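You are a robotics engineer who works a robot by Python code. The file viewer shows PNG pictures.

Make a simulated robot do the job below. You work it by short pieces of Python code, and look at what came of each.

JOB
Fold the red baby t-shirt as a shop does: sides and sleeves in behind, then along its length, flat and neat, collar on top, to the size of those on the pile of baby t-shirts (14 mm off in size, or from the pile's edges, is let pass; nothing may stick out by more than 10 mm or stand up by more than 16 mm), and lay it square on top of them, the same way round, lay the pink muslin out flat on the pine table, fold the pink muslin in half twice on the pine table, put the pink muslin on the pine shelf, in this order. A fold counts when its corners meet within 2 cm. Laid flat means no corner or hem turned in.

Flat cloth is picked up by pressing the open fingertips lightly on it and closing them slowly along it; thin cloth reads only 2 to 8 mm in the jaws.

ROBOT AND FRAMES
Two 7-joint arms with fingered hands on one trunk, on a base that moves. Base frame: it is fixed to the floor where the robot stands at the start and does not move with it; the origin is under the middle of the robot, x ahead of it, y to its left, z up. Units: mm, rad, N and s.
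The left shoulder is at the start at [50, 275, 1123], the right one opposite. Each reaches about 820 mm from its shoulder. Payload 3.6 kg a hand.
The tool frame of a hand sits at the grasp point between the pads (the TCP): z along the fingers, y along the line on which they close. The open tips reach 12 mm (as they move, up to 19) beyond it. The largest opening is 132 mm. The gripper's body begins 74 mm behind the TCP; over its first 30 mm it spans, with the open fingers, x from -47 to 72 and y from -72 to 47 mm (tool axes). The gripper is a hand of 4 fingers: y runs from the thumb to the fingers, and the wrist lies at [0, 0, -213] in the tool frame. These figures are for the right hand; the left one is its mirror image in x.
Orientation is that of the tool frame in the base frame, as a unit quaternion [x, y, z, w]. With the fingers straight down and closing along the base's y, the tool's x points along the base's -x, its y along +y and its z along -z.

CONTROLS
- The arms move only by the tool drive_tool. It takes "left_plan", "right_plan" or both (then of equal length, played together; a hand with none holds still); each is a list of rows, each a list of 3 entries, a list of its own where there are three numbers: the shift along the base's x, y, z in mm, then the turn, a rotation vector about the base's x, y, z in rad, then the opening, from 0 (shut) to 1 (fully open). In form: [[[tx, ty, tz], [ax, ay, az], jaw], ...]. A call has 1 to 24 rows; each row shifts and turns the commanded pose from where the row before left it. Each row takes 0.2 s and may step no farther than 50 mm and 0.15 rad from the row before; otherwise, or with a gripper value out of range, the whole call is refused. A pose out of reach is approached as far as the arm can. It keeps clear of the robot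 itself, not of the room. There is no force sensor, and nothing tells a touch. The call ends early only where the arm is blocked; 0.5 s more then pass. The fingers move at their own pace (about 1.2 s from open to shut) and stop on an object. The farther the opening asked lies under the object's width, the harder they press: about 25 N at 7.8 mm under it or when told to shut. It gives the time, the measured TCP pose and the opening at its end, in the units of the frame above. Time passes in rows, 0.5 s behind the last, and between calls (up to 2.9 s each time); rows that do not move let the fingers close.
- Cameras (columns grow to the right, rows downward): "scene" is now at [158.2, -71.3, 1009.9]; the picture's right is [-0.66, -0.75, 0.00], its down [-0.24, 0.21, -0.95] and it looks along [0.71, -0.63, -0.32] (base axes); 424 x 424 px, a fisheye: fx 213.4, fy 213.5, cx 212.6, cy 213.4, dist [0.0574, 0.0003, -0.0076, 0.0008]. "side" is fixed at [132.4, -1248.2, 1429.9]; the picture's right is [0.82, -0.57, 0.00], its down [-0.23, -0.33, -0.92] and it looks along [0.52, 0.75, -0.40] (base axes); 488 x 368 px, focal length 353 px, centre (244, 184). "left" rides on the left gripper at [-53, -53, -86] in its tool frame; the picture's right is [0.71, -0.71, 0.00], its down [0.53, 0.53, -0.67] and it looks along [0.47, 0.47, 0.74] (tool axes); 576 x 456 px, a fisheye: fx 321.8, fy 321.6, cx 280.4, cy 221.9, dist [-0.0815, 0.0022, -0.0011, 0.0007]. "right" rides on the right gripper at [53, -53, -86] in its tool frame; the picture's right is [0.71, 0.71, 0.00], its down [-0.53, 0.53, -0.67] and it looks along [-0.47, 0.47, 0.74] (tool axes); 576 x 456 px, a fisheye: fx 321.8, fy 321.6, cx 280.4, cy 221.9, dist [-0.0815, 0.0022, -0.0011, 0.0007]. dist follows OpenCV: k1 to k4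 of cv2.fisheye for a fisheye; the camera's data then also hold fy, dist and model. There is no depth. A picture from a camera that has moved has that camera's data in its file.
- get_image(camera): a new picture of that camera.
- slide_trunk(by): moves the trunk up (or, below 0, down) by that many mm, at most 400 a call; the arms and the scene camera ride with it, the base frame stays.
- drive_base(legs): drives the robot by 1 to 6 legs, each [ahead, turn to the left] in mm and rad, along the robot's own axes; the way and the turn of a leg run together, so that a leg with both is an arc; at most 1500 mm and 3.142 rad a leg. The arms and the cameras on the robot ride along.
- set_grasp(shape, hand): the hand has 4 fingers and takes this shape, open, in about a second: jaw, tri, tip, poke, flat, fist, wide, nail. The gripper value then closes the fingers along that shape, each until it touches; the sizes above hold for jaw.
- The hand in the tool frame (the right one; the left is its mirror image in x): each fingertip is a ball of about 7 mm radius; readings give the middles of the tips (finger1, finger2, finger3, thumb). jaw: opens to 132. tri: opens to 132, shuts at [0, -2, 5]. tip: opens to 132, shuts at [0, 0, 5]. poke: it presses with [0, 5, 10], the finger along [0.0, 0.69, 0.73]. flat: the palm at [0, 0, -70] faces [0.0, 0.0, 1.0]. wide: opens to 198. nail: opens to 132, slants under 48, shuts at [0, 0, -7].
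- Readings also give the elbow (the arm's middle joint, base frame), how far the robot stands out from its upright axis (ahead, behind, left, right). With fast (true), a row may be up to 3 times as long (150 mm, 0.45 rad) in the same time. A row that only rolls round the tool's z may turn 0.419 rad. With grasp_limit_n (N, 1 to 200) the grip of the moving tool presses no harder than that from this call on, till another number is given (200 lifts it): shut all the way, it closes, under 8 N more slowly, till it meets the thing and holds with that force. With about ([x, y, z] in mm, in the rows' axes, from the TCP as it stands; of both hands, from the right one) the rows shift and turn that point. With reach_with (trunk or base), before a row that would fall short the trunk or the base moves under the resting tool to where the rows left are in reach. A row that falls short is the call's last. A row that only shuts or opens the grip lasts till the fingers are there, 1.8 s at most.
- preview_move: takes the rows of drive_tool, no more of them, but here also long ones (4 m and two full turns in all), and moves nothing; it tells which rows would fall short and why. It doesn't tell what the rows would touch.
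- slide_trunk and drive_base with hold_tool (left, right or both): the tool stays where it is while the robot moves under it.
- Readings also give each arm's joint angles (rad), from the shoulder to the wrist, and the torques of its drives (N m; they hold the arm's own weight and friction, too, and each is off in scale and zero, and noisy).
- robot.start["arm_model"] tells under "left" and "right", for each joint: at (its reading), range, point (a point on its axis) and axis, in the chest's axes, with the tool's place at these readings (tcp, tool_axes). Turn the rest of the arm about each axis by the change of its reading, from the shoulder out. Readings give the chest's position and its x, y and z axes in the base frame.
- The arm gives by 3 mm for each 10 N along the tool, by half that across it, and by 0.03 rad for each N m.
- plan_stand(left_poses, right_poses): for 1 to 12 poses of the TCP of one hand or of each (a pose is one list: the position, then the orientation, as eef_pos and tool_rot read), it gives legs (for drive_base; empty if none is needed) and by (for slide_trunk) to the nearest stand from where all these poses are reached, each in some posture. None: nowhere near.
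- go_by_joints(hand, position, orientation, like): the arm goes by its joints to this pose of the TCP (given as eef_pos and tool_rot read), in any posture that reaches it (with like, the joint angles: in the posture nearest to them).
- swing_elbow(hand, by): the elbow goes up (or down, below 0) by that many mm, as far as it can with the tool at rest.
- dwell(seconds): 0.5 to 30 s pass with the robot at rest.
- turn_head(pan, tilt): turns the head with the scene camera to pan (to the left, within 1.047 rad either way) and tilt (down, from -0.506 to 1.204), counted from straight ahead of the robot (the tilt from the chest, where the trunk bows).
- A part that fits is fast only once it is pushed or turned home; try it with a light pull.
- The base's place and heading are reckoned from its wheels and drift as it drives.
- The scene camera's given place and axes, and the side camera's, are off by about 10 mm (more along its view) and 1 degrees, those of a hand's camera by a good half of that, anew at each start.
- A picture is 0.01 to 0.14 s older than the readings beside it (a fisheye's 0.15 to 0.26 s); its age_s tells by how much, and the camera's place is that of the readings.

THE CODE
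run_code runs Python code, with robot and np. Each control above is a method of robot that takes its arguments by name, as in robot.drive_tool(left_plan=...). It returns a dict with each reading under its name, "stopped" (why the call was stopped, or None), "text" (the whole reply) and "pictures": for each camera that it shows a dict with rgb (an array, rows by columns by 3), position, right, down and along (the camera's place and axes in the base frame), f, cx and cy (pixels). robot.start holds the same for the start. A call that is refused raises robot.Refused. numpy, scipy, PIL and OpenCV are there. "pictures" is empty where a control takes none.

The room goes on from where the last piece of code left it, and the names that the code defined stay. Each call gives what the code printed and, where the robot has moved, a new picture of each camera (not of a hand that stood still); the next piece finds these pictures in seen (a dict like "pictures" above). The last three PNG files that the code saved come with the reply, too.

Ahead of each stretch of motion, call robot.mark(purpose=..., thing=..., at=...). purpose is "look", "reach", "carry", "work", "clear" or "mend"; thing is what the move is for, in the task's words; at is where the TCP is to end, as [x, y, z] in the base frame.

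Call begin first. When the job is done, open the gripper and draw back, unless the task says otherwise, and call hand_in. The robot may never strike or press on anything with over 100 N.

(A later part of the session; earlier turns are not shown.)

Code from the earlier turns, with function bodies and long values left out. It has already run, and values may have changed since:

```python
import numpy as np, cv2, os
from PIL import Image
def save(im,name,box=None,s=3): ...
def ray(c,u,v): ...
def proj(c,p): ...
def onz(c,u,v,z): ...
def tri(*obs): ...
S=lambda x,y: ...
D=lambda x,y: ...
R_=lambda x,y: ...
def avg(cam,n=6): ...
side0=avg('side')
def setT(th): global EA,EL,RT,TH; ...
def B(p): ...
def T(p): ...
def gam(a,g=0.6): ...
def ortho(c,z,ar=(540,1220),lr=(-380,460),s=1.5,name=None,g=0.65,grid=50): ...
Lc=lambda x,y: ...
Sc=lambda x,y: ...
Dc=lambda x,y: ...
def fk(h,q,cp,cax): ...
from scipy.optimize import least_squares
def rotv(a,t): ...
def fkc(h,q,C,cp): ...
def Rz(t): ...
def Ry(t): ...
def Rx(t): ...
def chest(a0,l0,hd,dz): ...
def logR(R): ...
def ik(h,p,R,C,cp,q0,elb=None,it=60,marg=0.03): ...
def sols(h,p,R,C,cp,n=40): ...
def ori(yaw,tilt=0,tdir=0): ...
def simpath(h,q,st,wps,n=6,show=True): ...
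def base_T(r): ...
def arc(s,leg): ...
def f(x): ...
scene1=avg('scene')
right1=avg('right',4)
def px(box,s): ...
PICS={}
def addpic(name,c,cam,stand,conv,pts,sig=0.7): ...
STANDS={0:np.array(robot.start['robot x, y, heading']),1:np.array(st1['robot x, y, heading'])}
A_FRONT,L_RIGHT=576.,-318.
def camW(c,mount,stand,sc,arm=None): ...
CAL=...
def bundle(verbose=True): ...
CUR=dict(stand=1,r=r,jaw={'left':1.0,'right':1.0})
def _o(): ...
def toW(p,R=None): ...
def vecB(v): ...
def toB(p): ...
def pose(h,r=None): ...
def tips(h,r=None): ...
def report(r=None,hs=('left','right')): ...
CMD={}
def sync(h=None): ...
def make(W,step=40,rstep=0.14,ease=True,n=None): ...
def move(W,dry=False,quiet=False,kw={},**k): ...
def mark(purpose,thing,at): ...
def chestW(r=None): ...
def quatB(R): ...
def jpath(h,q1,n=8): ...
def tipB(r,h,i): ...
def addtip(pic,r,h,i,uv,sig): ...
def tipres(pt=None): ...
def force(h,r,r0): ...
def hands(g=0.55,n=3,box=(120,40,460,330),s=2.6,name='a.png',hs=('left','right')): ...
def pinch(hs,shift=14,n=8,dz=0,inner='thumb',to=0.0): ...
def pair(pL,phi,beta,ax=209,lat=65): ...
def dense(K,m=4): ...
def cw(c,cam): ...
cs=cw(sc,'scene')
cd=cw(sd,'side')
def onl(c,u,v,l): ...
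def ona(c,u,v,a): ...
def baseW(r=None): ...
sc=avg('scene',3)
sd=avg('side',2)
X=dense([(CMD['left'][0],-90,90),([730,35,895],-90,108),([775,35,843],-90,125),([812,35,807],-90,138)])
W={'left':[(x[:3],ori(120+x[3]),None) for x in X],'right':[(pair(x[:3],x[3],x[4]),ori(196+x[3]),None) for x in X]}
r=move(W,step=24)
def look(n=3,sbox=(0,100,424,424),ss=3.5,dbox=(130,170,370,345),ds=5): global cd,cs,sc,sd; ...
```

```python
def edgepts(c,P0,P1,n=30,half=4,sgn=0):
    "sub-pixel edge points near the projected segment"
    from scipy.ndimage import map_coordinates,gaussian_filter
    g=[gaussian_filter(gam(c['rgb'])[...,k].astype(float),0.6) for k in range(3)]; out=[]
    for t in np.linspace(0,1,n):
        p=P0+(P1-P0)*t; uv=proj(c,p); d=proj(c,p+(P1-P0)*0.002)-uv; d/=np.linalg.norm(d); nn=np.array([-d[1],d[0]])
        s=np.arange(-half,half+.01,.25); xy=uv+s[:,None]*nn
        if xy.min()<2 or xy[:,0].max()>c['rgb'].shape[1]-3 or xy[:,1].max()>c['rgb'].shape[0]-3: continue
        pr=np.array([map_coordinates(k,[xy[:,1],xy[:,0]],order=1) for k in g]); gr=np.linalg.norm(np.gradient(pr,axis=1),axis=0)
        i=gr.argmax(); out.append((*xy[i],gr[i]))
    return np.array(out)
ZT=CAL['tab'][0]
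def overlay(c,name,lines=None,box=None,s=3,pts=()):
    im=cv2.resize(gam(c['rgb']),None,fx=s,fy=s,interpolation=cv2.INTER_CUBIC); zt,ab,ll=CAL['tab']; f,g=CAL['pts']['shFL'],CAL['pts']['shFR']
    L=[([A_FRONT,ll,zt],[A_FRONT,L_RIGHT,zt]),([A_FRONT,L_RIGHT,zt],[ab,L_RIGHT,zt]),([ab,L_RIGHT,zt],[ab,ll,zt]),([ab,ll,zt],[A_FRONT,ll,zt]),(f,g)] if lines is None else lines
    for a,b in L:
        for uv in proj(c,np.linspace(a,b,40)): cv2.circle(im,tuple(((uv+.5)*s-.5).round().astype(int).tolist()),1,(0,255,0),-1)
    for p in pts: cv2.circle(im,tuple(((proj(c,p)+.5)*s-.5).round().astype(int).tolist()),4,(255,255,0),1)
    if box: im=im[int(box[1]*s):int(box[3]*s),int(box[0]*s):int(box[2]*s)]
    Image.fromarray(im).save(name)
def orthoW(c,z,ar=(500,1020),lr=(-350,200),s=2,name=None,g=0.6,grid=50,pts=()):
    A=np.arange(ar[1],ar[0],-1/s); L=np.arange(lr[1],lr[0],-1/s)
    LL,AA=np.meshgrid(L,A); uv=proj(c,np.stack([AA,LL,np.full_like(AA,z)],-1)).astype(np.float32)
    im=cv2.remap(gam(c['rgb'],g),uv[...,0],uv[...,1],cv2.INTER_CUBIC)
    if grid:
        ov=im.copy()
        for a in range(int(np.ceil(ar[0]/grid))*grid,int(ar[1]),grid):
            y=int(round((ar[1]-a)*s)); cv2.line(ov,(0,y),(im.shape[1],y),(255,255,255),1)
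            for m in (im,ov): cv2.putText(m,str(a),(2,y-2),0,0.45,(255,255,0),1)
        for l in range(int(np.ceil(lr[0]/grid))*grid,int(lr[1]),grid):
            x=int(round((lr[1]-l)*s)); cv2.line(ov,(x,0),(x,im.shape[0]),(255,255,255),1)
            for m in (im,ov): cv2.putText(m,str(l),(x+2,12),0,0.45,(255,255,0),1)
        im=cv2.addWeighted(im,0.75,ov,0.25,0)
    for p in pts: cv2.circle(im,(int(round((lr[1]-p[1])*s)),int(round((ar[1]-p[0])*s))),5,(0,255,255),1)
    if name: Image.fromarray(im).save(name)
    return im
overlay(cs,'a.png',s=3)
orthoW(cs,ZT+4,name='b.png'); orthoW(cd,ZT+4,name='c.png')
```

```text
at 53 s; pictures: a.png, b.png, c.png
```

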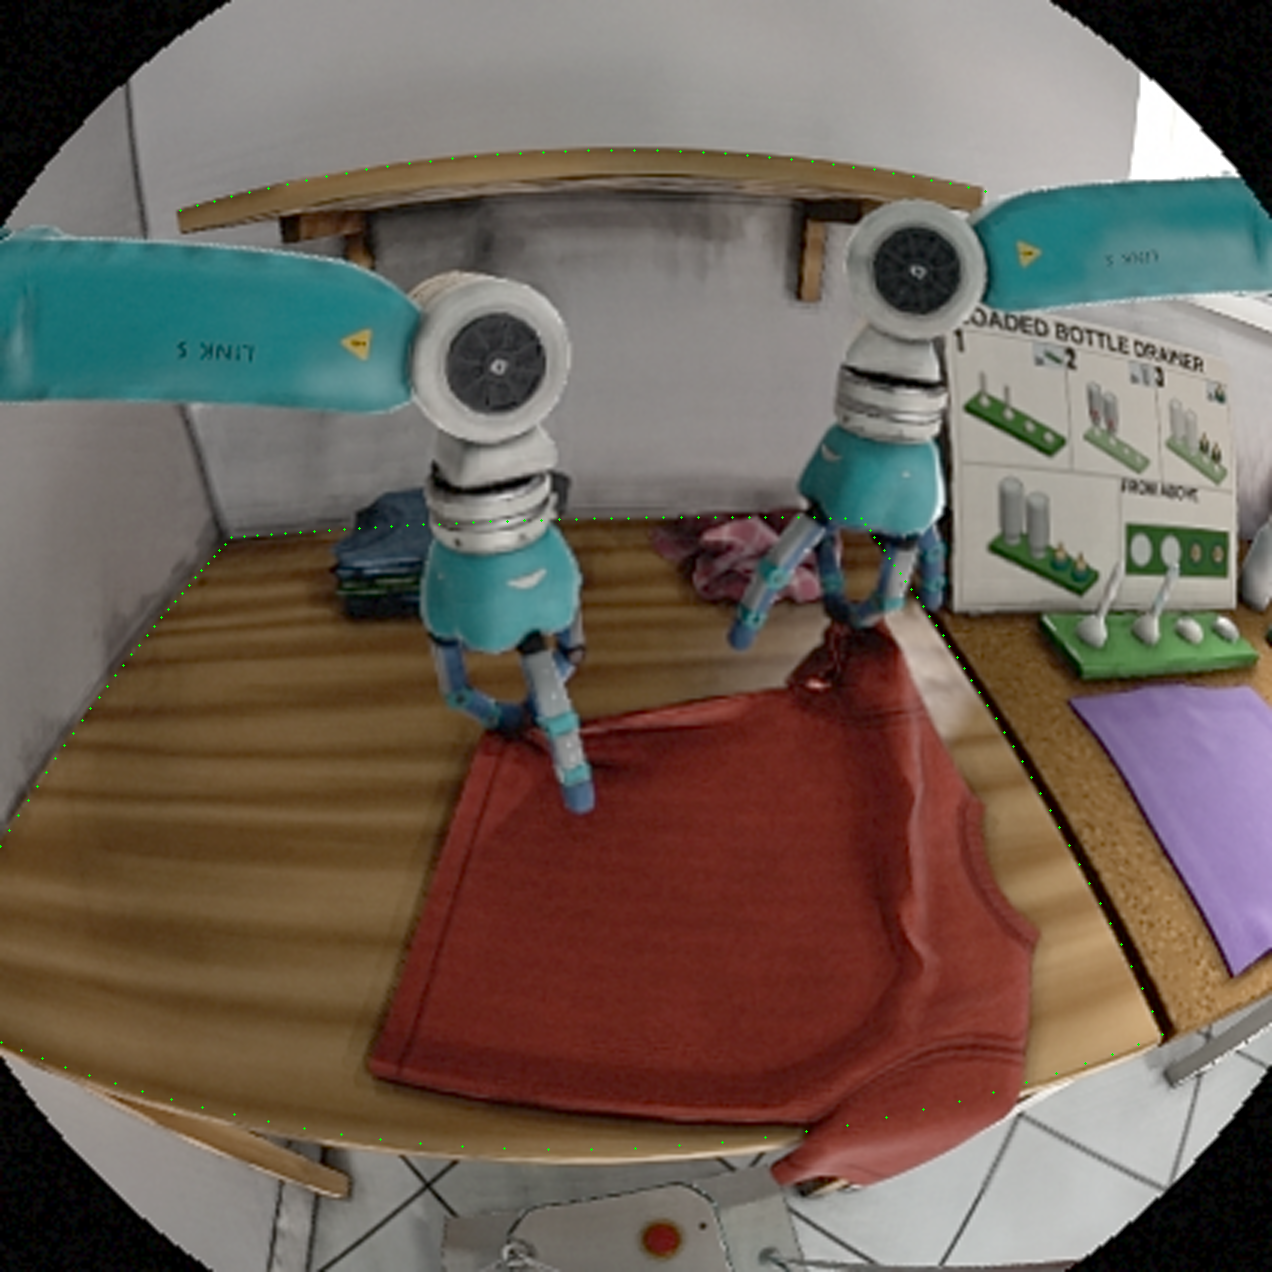

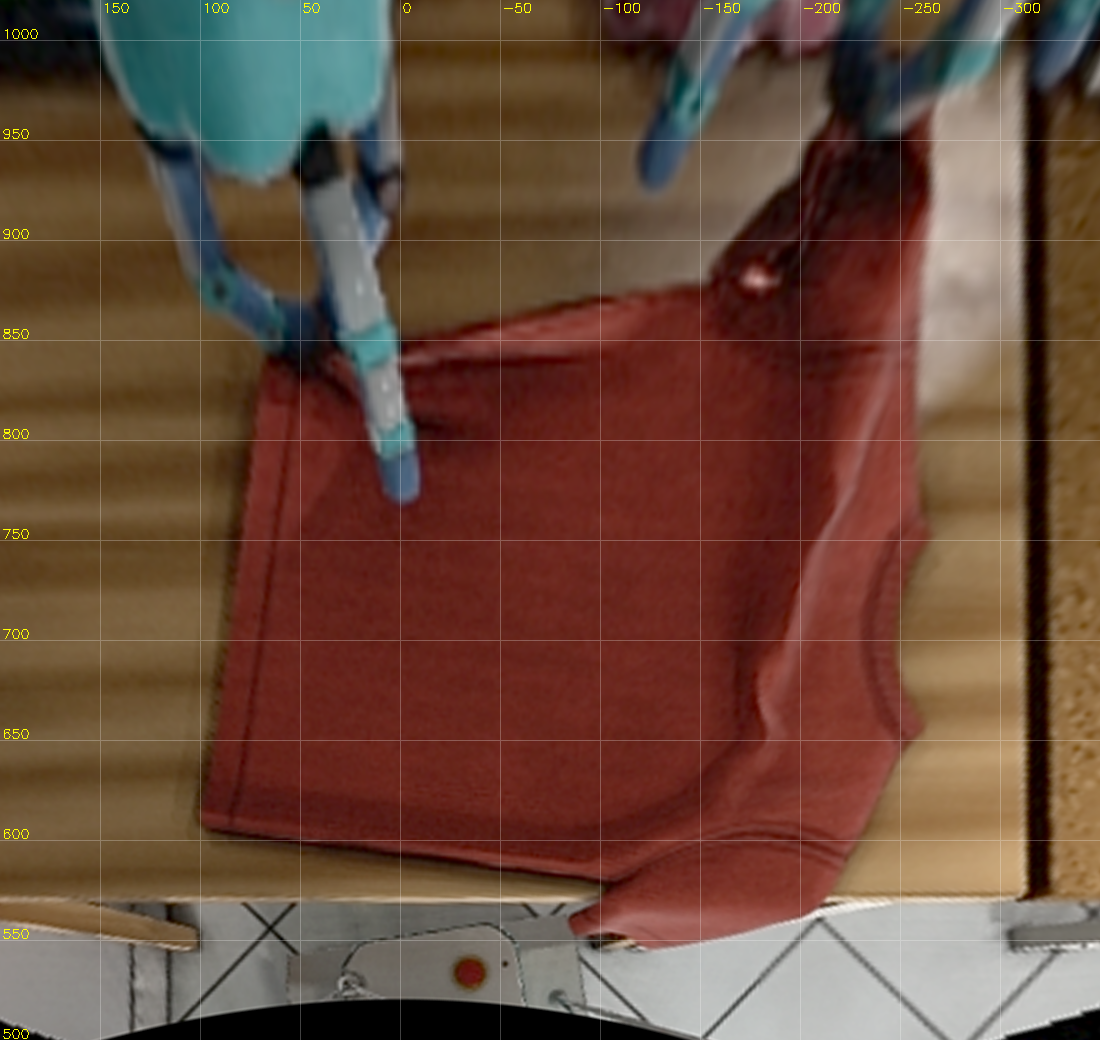

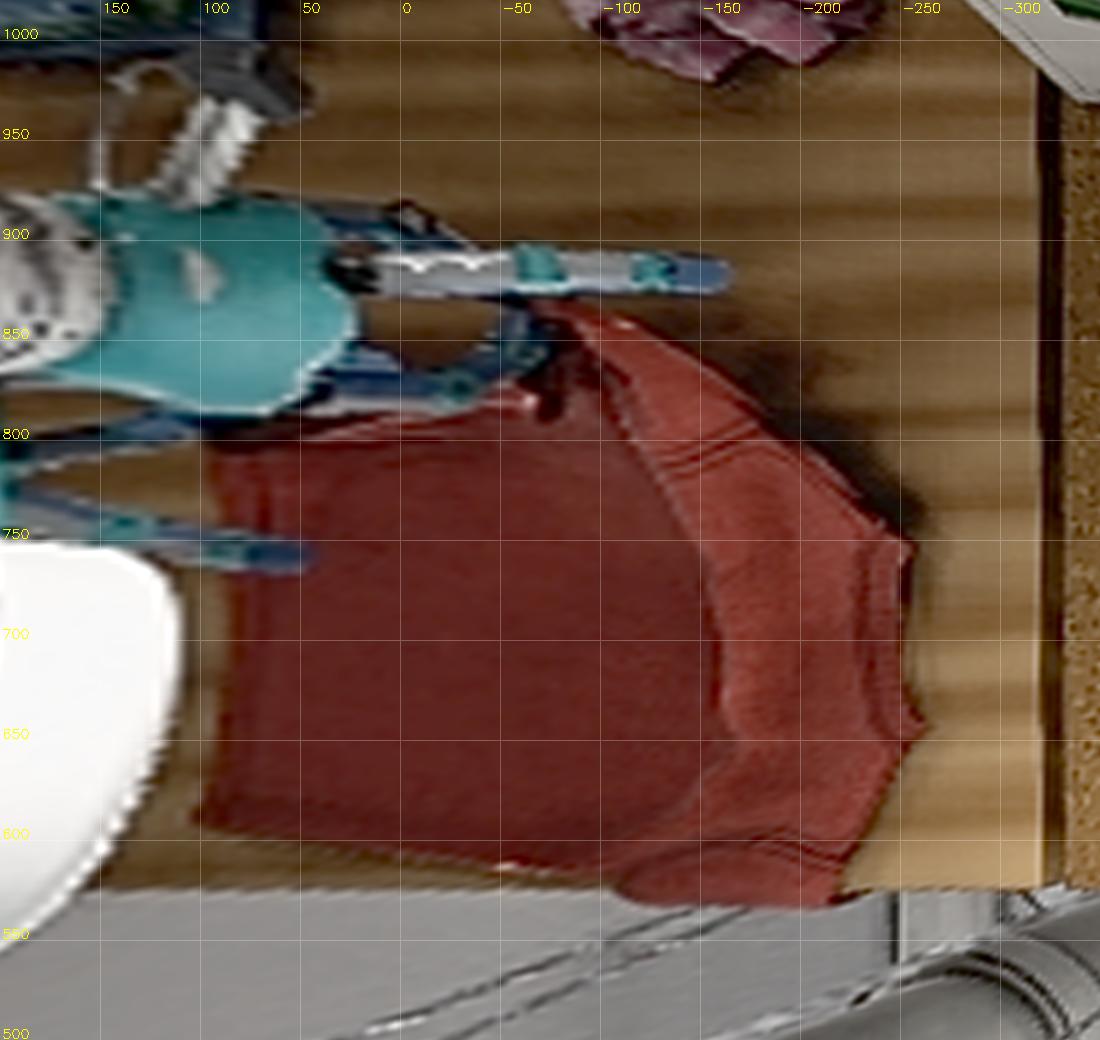

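```python
def newstand():
    r=CUR['r']; o,sc_=_o(); k=max(STANDS)+1; x,y,h=r['robot x, y, heading']
    pw=toW([x,y,0]); STANDS[k]=np.array([x,y,h]); pt=T([x,y,0]); CAL['sc'][k]=np.array([pw[0]-pt[0],pw[1]-pt[1],sc_[2]]); CUR['stand']=k
def restand(c,pts={},front=(),right=(),conv=px((0,0),3)):
    "fit the stand from the scene picture: named corners, points on the table's front edge and right edge"
    newstand(); k=CUR['stand']; zt,ab,ll=CAL['tab']; x0=CAL['sc'][k].copy()
    LM=dict(CAL['pts'],tFL=np.array([A_FRONT,ll,zt]),tFR=np.array([A_FRONT,L_RIGHT,zt]),tBL=np.array([ab,ll,zt]),tBR=np.array([ab,L_RIGHT,zt]))
    def f(x):
        w=camW(c,CAL['mount']['scene'],k,x); o=[(x-x0)/[15,15,.03]]
        for n,uv in pts.items(): o.append((proj(w,LM[n])-conv(*uv))/0.8)
        for uv in front: o.append([(onz(w,*conv(*uv),zt)[0]-A_FRONT)/1.5])
        for uv in right: o.append([(onz(w,*conv(*uv),zt)[1]-L_RIGHT)/1.5])
        return np.concatenate(o)
    s=least_squares(f,x0); old={h:(toB(CMD[h][0]),RT@Rz(-x0[2])@CMD[h][1]) for h in CMD}; CAL['sc'][k]=s.x
    for h in CMD: CMD[h]=toW(*old[h])
    print('stand change',(s.x-x0)[:2],np.degrees(s.x[2]-x0[2]).round(2),'res',s.fun[3:].round(1),'base',baseW())
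restand(sc,dict(tFR=(1160,1042),tBL=(225,539),shFL=(178,212),shFR=(982,189)),front=[(400,1150),(600,1160),(150,1097)],right=[(1050,820)])
print(CMD['left'][0],CMD['right'][0])
mark('work','red baby t-shirt',[870,66,800])
W={'left':[([845,42,801],ori(30),None),([870,66,800],ori(32),None)],'right':[([910,-163,832],ori(106,10),None),([947,-138,822],ori(108,20),None)]}
move(W,dry=True,step=18); r=move(W,step=18); look()
orthoW(cs,ZT+4,name='c.png')
```

```text
stand change [ 3.48 -4.54] 0.1 res [-0.1  0.1  1.1 -0.2 -1.7 -0.2  0.7  0.4 -0.7 -1.1  0.8  0.3] base [366.79 -37.45   0.16]
[815.36  31.25 807.  ] [ 864.04 -177.66  850.49]
rows 7
every row is in reach
left fingertips at the last pose, as now bent (base frame): [[838.0, -441.0, 799.0], [755.0, -433.0, 799.0], [680.0, -434.0, 796.0], [754.0, -445.0, 796.0]]
right fingertips at the last pose, as now bent (base frame): [[682.0, -721.0, 826.0], [702.0, -648.0, 822.0], [726.0, -578.0, 810.0], [712.0, -652.0, 821.0]]
t 55.4 stopped None
left tcp [868.6  66.1 800. ] z [ 0.  0. -1.] y [-0.53  0.85  0.  ] w 10.2 elb [ 666.  250. 1110.] q [ 1.33  0.18 -1.49  0.92 -1.69  1.24 -0.17]
    tips [[-0.4, 4.5, 0.5], [0.7, -7.9, 4.3]] tq [14.59  2.89  3.79 -0.13 -0.12 -0.1   0.06]
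right tcp [ 944.8 -137.3  821.8] z [ 0.34  0.   -0.94] y [-0.89 -0.31 -0.32] w 8.4 elb [ 756. -377. 1139.] q [ 1.26  0.7  -1.55  1.49 -2.09  1.09  1.07]
    tips [[0.6, 1.1, -1.2], [0.3, -8.8, 3.9]] tq [13.66  4.87  6.35  0.23 -0.25  0.02  0.02]
at 56 s; pictures: scene, right, left, side, a.png, b.png, c.png
```

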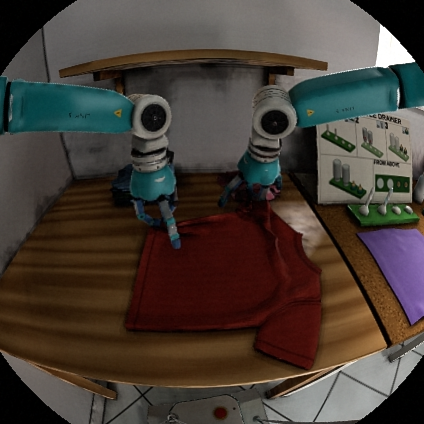

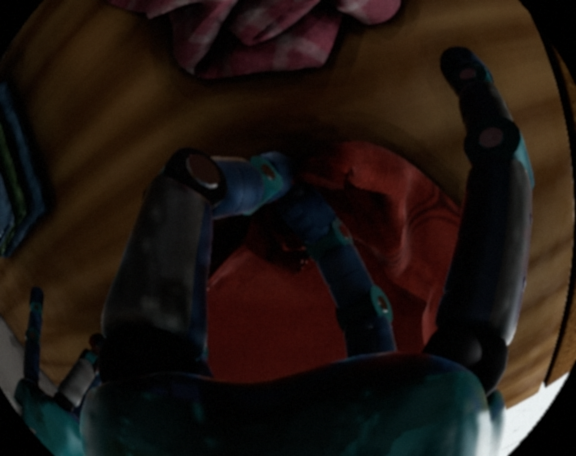

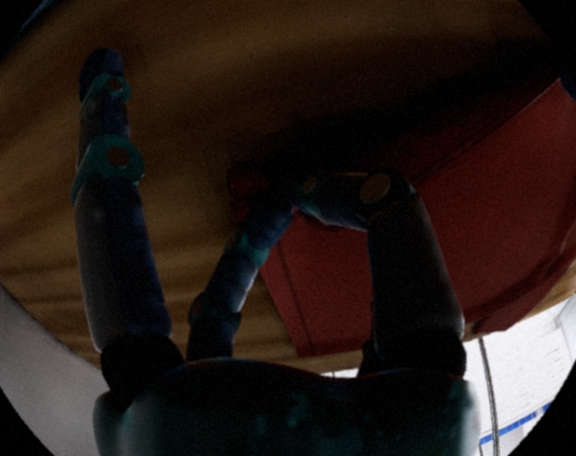

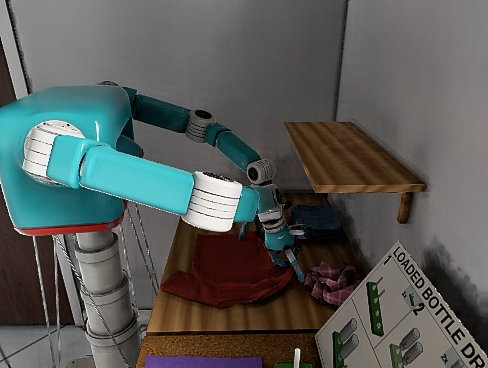

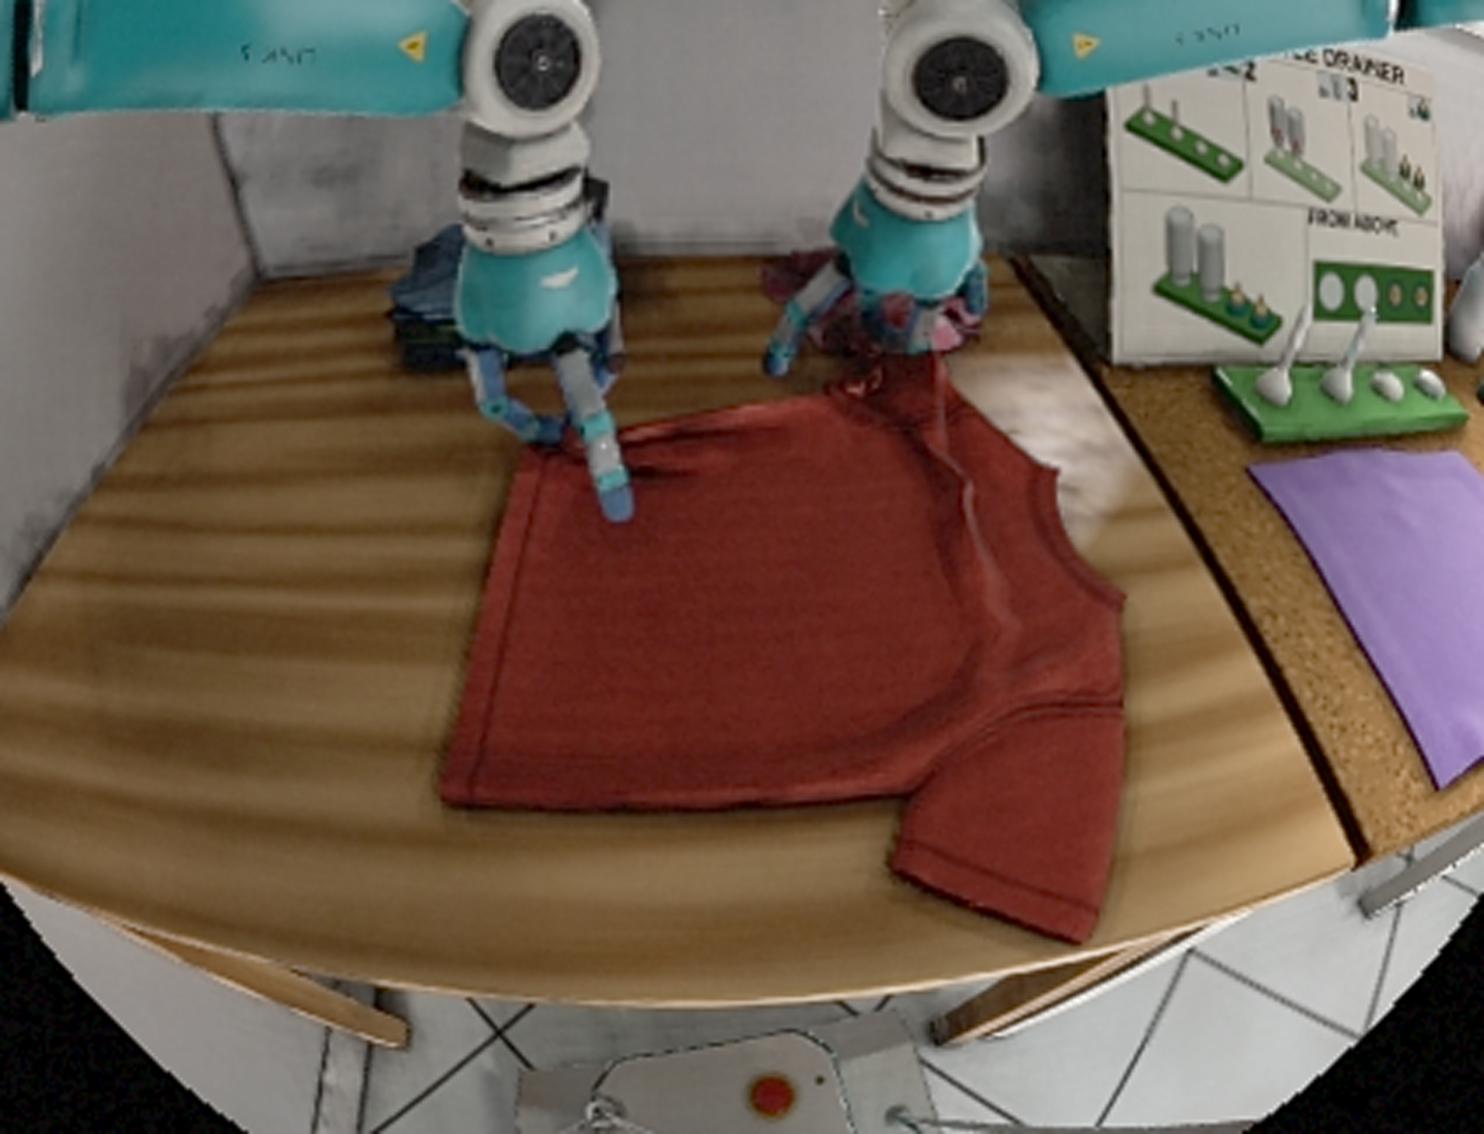

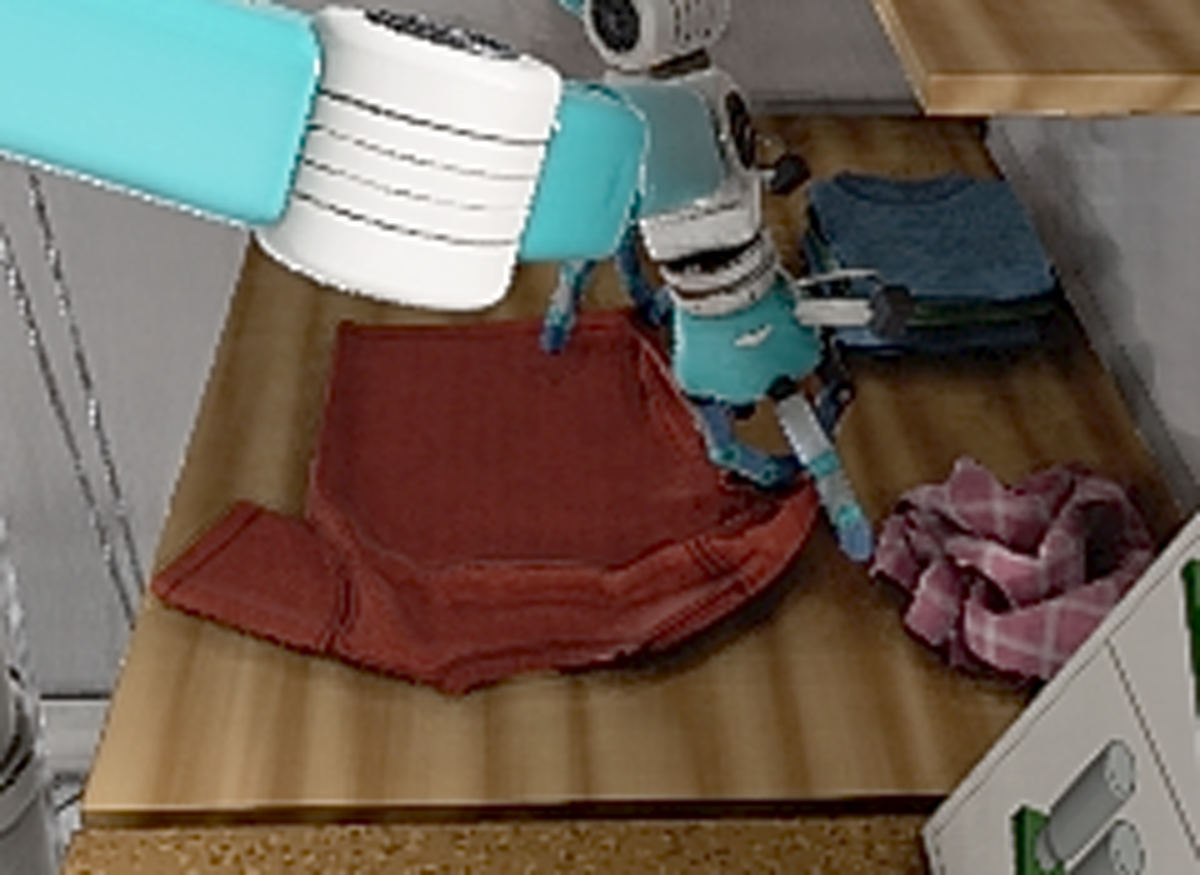

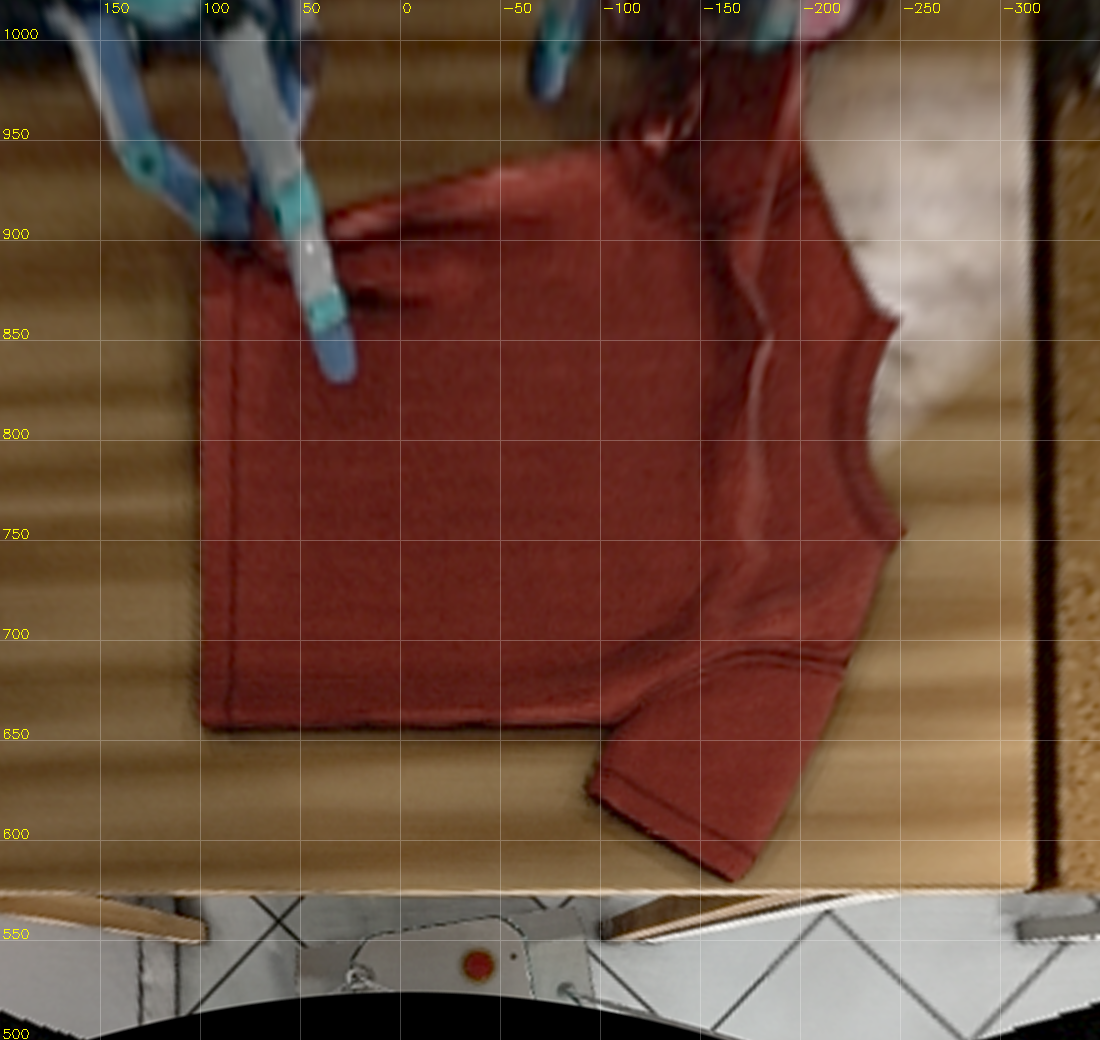

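```python
def picW(n): pc=PICS[n]; return camW(pc['c'],CAL['mount'][pc['cam']],pc['stand'],CAL['sc'].get(pc['stand']),CAL['arm'].get(n))
save(gam(side0['rgb'],0.5),'a.png',(283,198,353,248),16)
save(gam(scene1['rgb'],0.5),'b.png',(145,140,220,192),16)
save(gam(right1['rgb'],0.5),'c.png',(222,275,316,346),12)
```

```text
at 56 s; pictures: a.png, b.png, c.png
```

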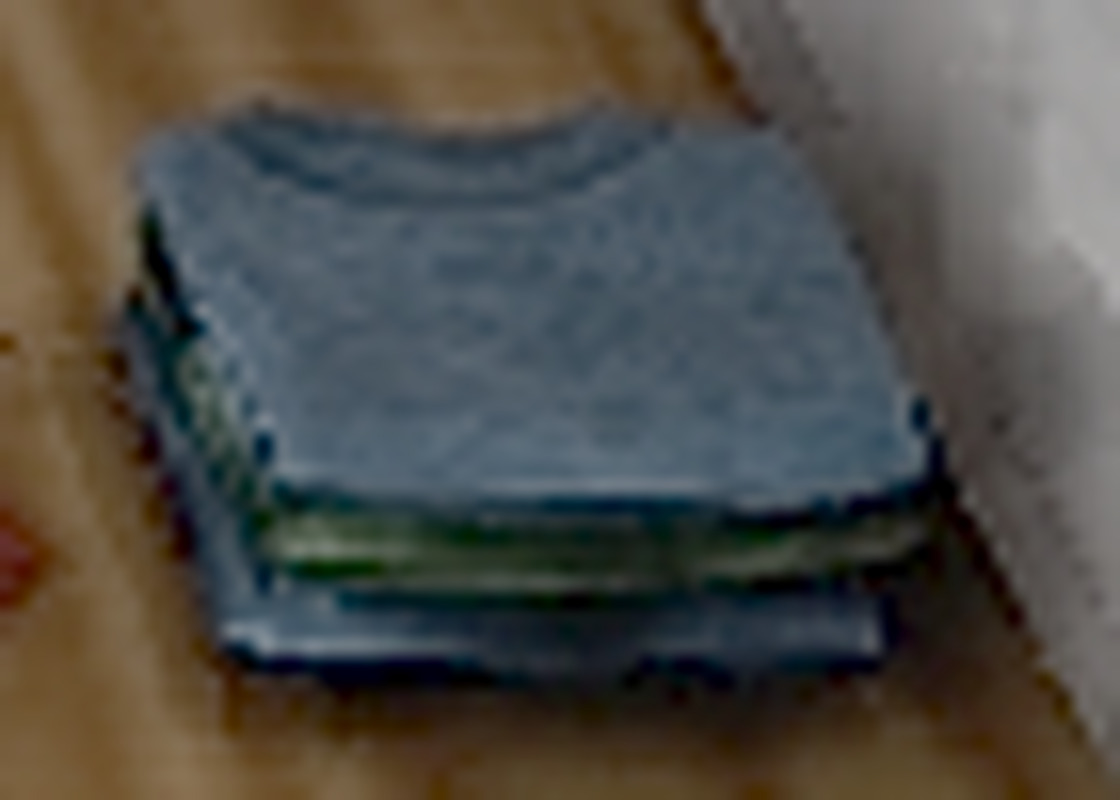

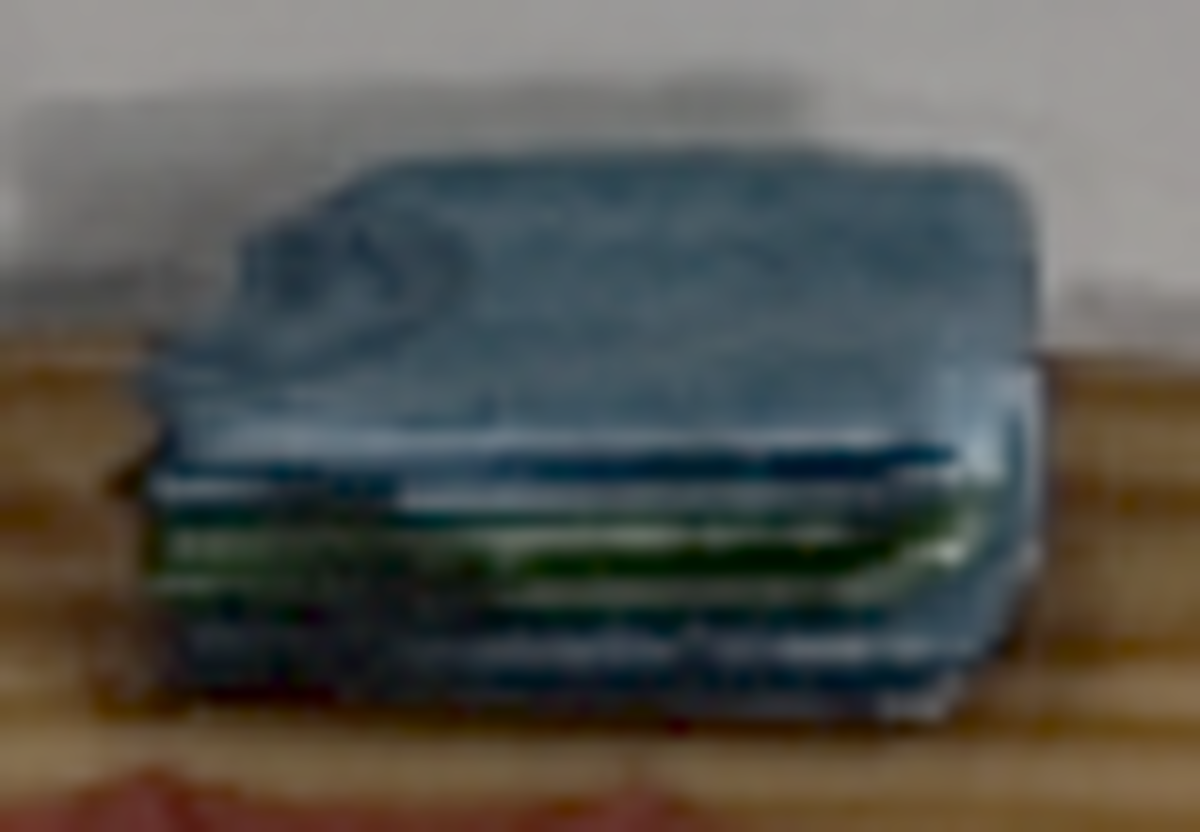

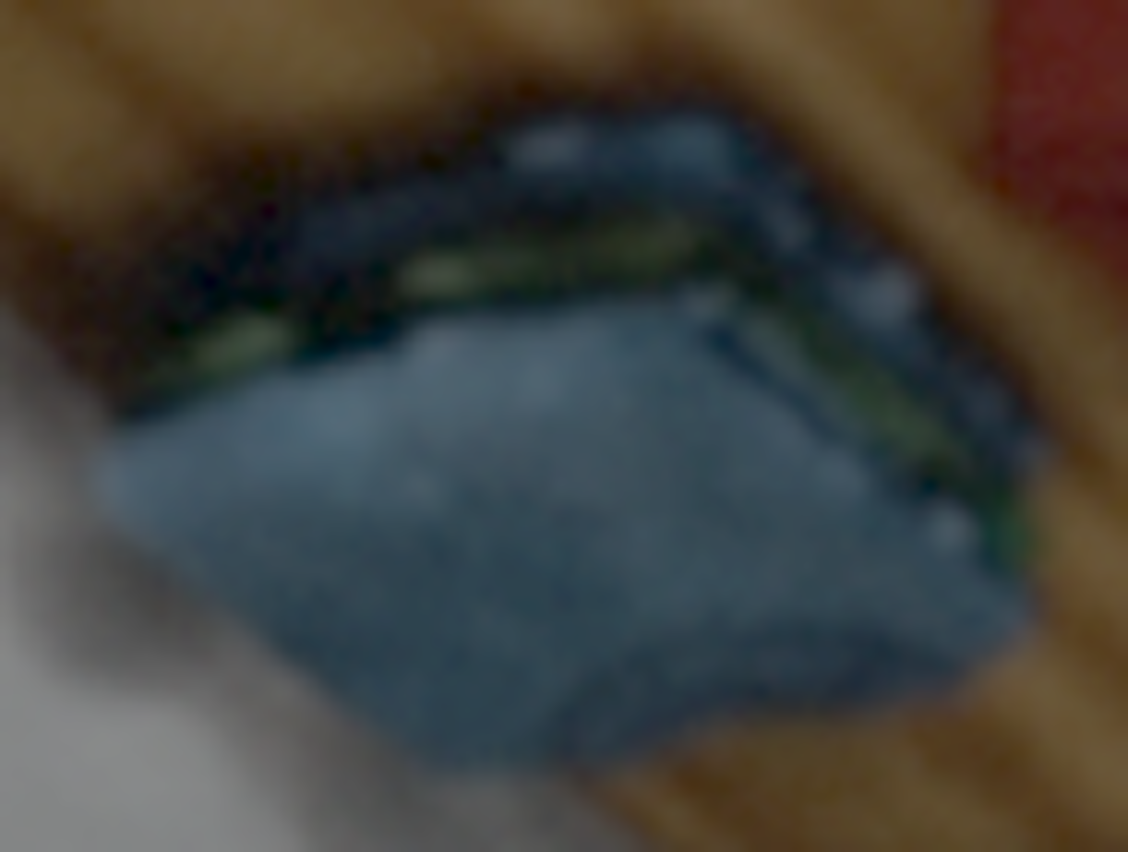

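```python
A_=lambda x,y:(picW('side0'),*px((283,198),16)(x,y)); B_=lambda x,y:(picW('scene1'),*px((145,140),16)(x,y)); C_=lambda x,y:(picW('right1'),*px((222,275),12)(x,y))
for n,o in dict(topNR=(A_(265,480),B_(985,440),C_(695,300)),topFR=(A_(930,455),B_(1020,170),C_(95,470)),topNL=(A_(135,160),B_(165,430),C_(1035,620)),topFL=(A_(775,122),B_(385,165),C_(430,770)),
   neckN=(A_(255,100),B_(140,370)),neckF=(A_(605,100),B_(250,225)),botNR=(A_(225,665),B_(950,715),C_(735,110))).items(): print(n,*tri(*o))
print('botFR',onz(*A_(885,665),ZT+3),'botNL',onz(*A_(118,325),ZT+6),onz(*B_(165,690),ZT+2))
ims=[orthoW(picW(n),815,ar=(960,1190),lr=(30,280),s=2.6,g=0.5) for n in ('side0','scene1','right1')]
Image.fromarray(np.hstack(ims)).save('a.png')
```

```text
topNR [996.43  57.17 817.88] [1.7, 1.8, 0.7]
topFR [1136.67   66.33  815.68] [1.1, 2.9, 2.8]
topNL [991.81 207.86 814.47] [3.1, 4.4, 2.0]
topFL [1139.94  208.89  816.08] [3.6, 1.5, 3.5]
neckN [1020.11  224.53  818.1 ] [0.2, 0.2]
neckF [1103.11  229.14  814.99] [0.3, 0.3]
botNR [991.9   64.97 766.88] [0.4, 1.4, 1.7]
botFR [1132.69   69.18  762.57] botNL [989.47 212.48 765.57] [994.95 218.67 761.57]
at 56 s; pictures: a.png
```

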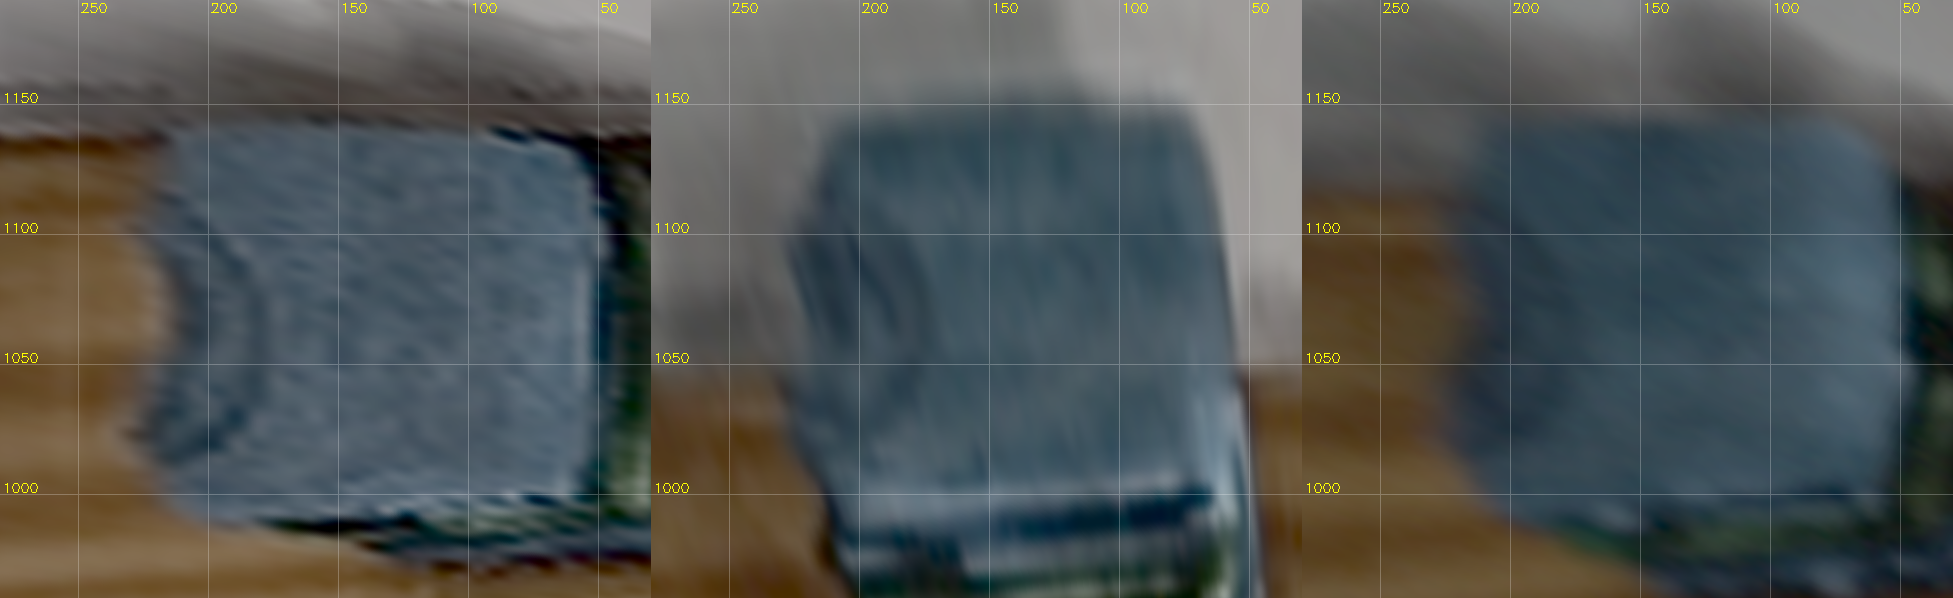

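```python
mark('work','red baby t-shirt',[838,62,786])
W={'left':[([862,64,802],ori(31),None),([855,63,802],ori(30),None),([846,62,797],ori(30),None),([838,62,787],ori(30),None)],
   'right':[([908,-146,840],ori(107,12),None),([866,-151,845],ori(106,4),None),([820,-151,828],ori(106),None),([788,-150,794],ori(106),None)]}
r=move(W,step=20); look()
orthoW(cs,ZT+8,name='c.png')
```

```text
t 58.5 stopped None
left tcp [837.   61.6 787.1] z [-0.  0. -1.] y [-0.5   0.87  0.  ] w 10.2 elb [ 664.  270. 1105.] q [ 1.3   0.24 -1.53  1.1  -1.73  1.22 -0.06]
    tips [[-0.4, 4.5, 0.5], [0.7, -7.9, 4.3]] tq [13.01  2.67  4.1  -0.39 -0.15 -0.21  0.01]
right tcp [ 786.6 -150.6  794. ] z [ 0.  0. -1.] y [-0.96 -0.28 -0.  ] w 8.4 elb [ 742. -413. 1125.] q [ 1.17  0.8  -1.56  1.84 -1.92  1.19  1.23]
    tips [[0.6, 1.1, -1.2], [0.3, -8.8, 3.9]] tq [11.99  3.1   6.05  0.8  -0.01  0.02  0.02]
at 58 s; pictures: scene, right, left, side, a.png, b.png, c.png
```

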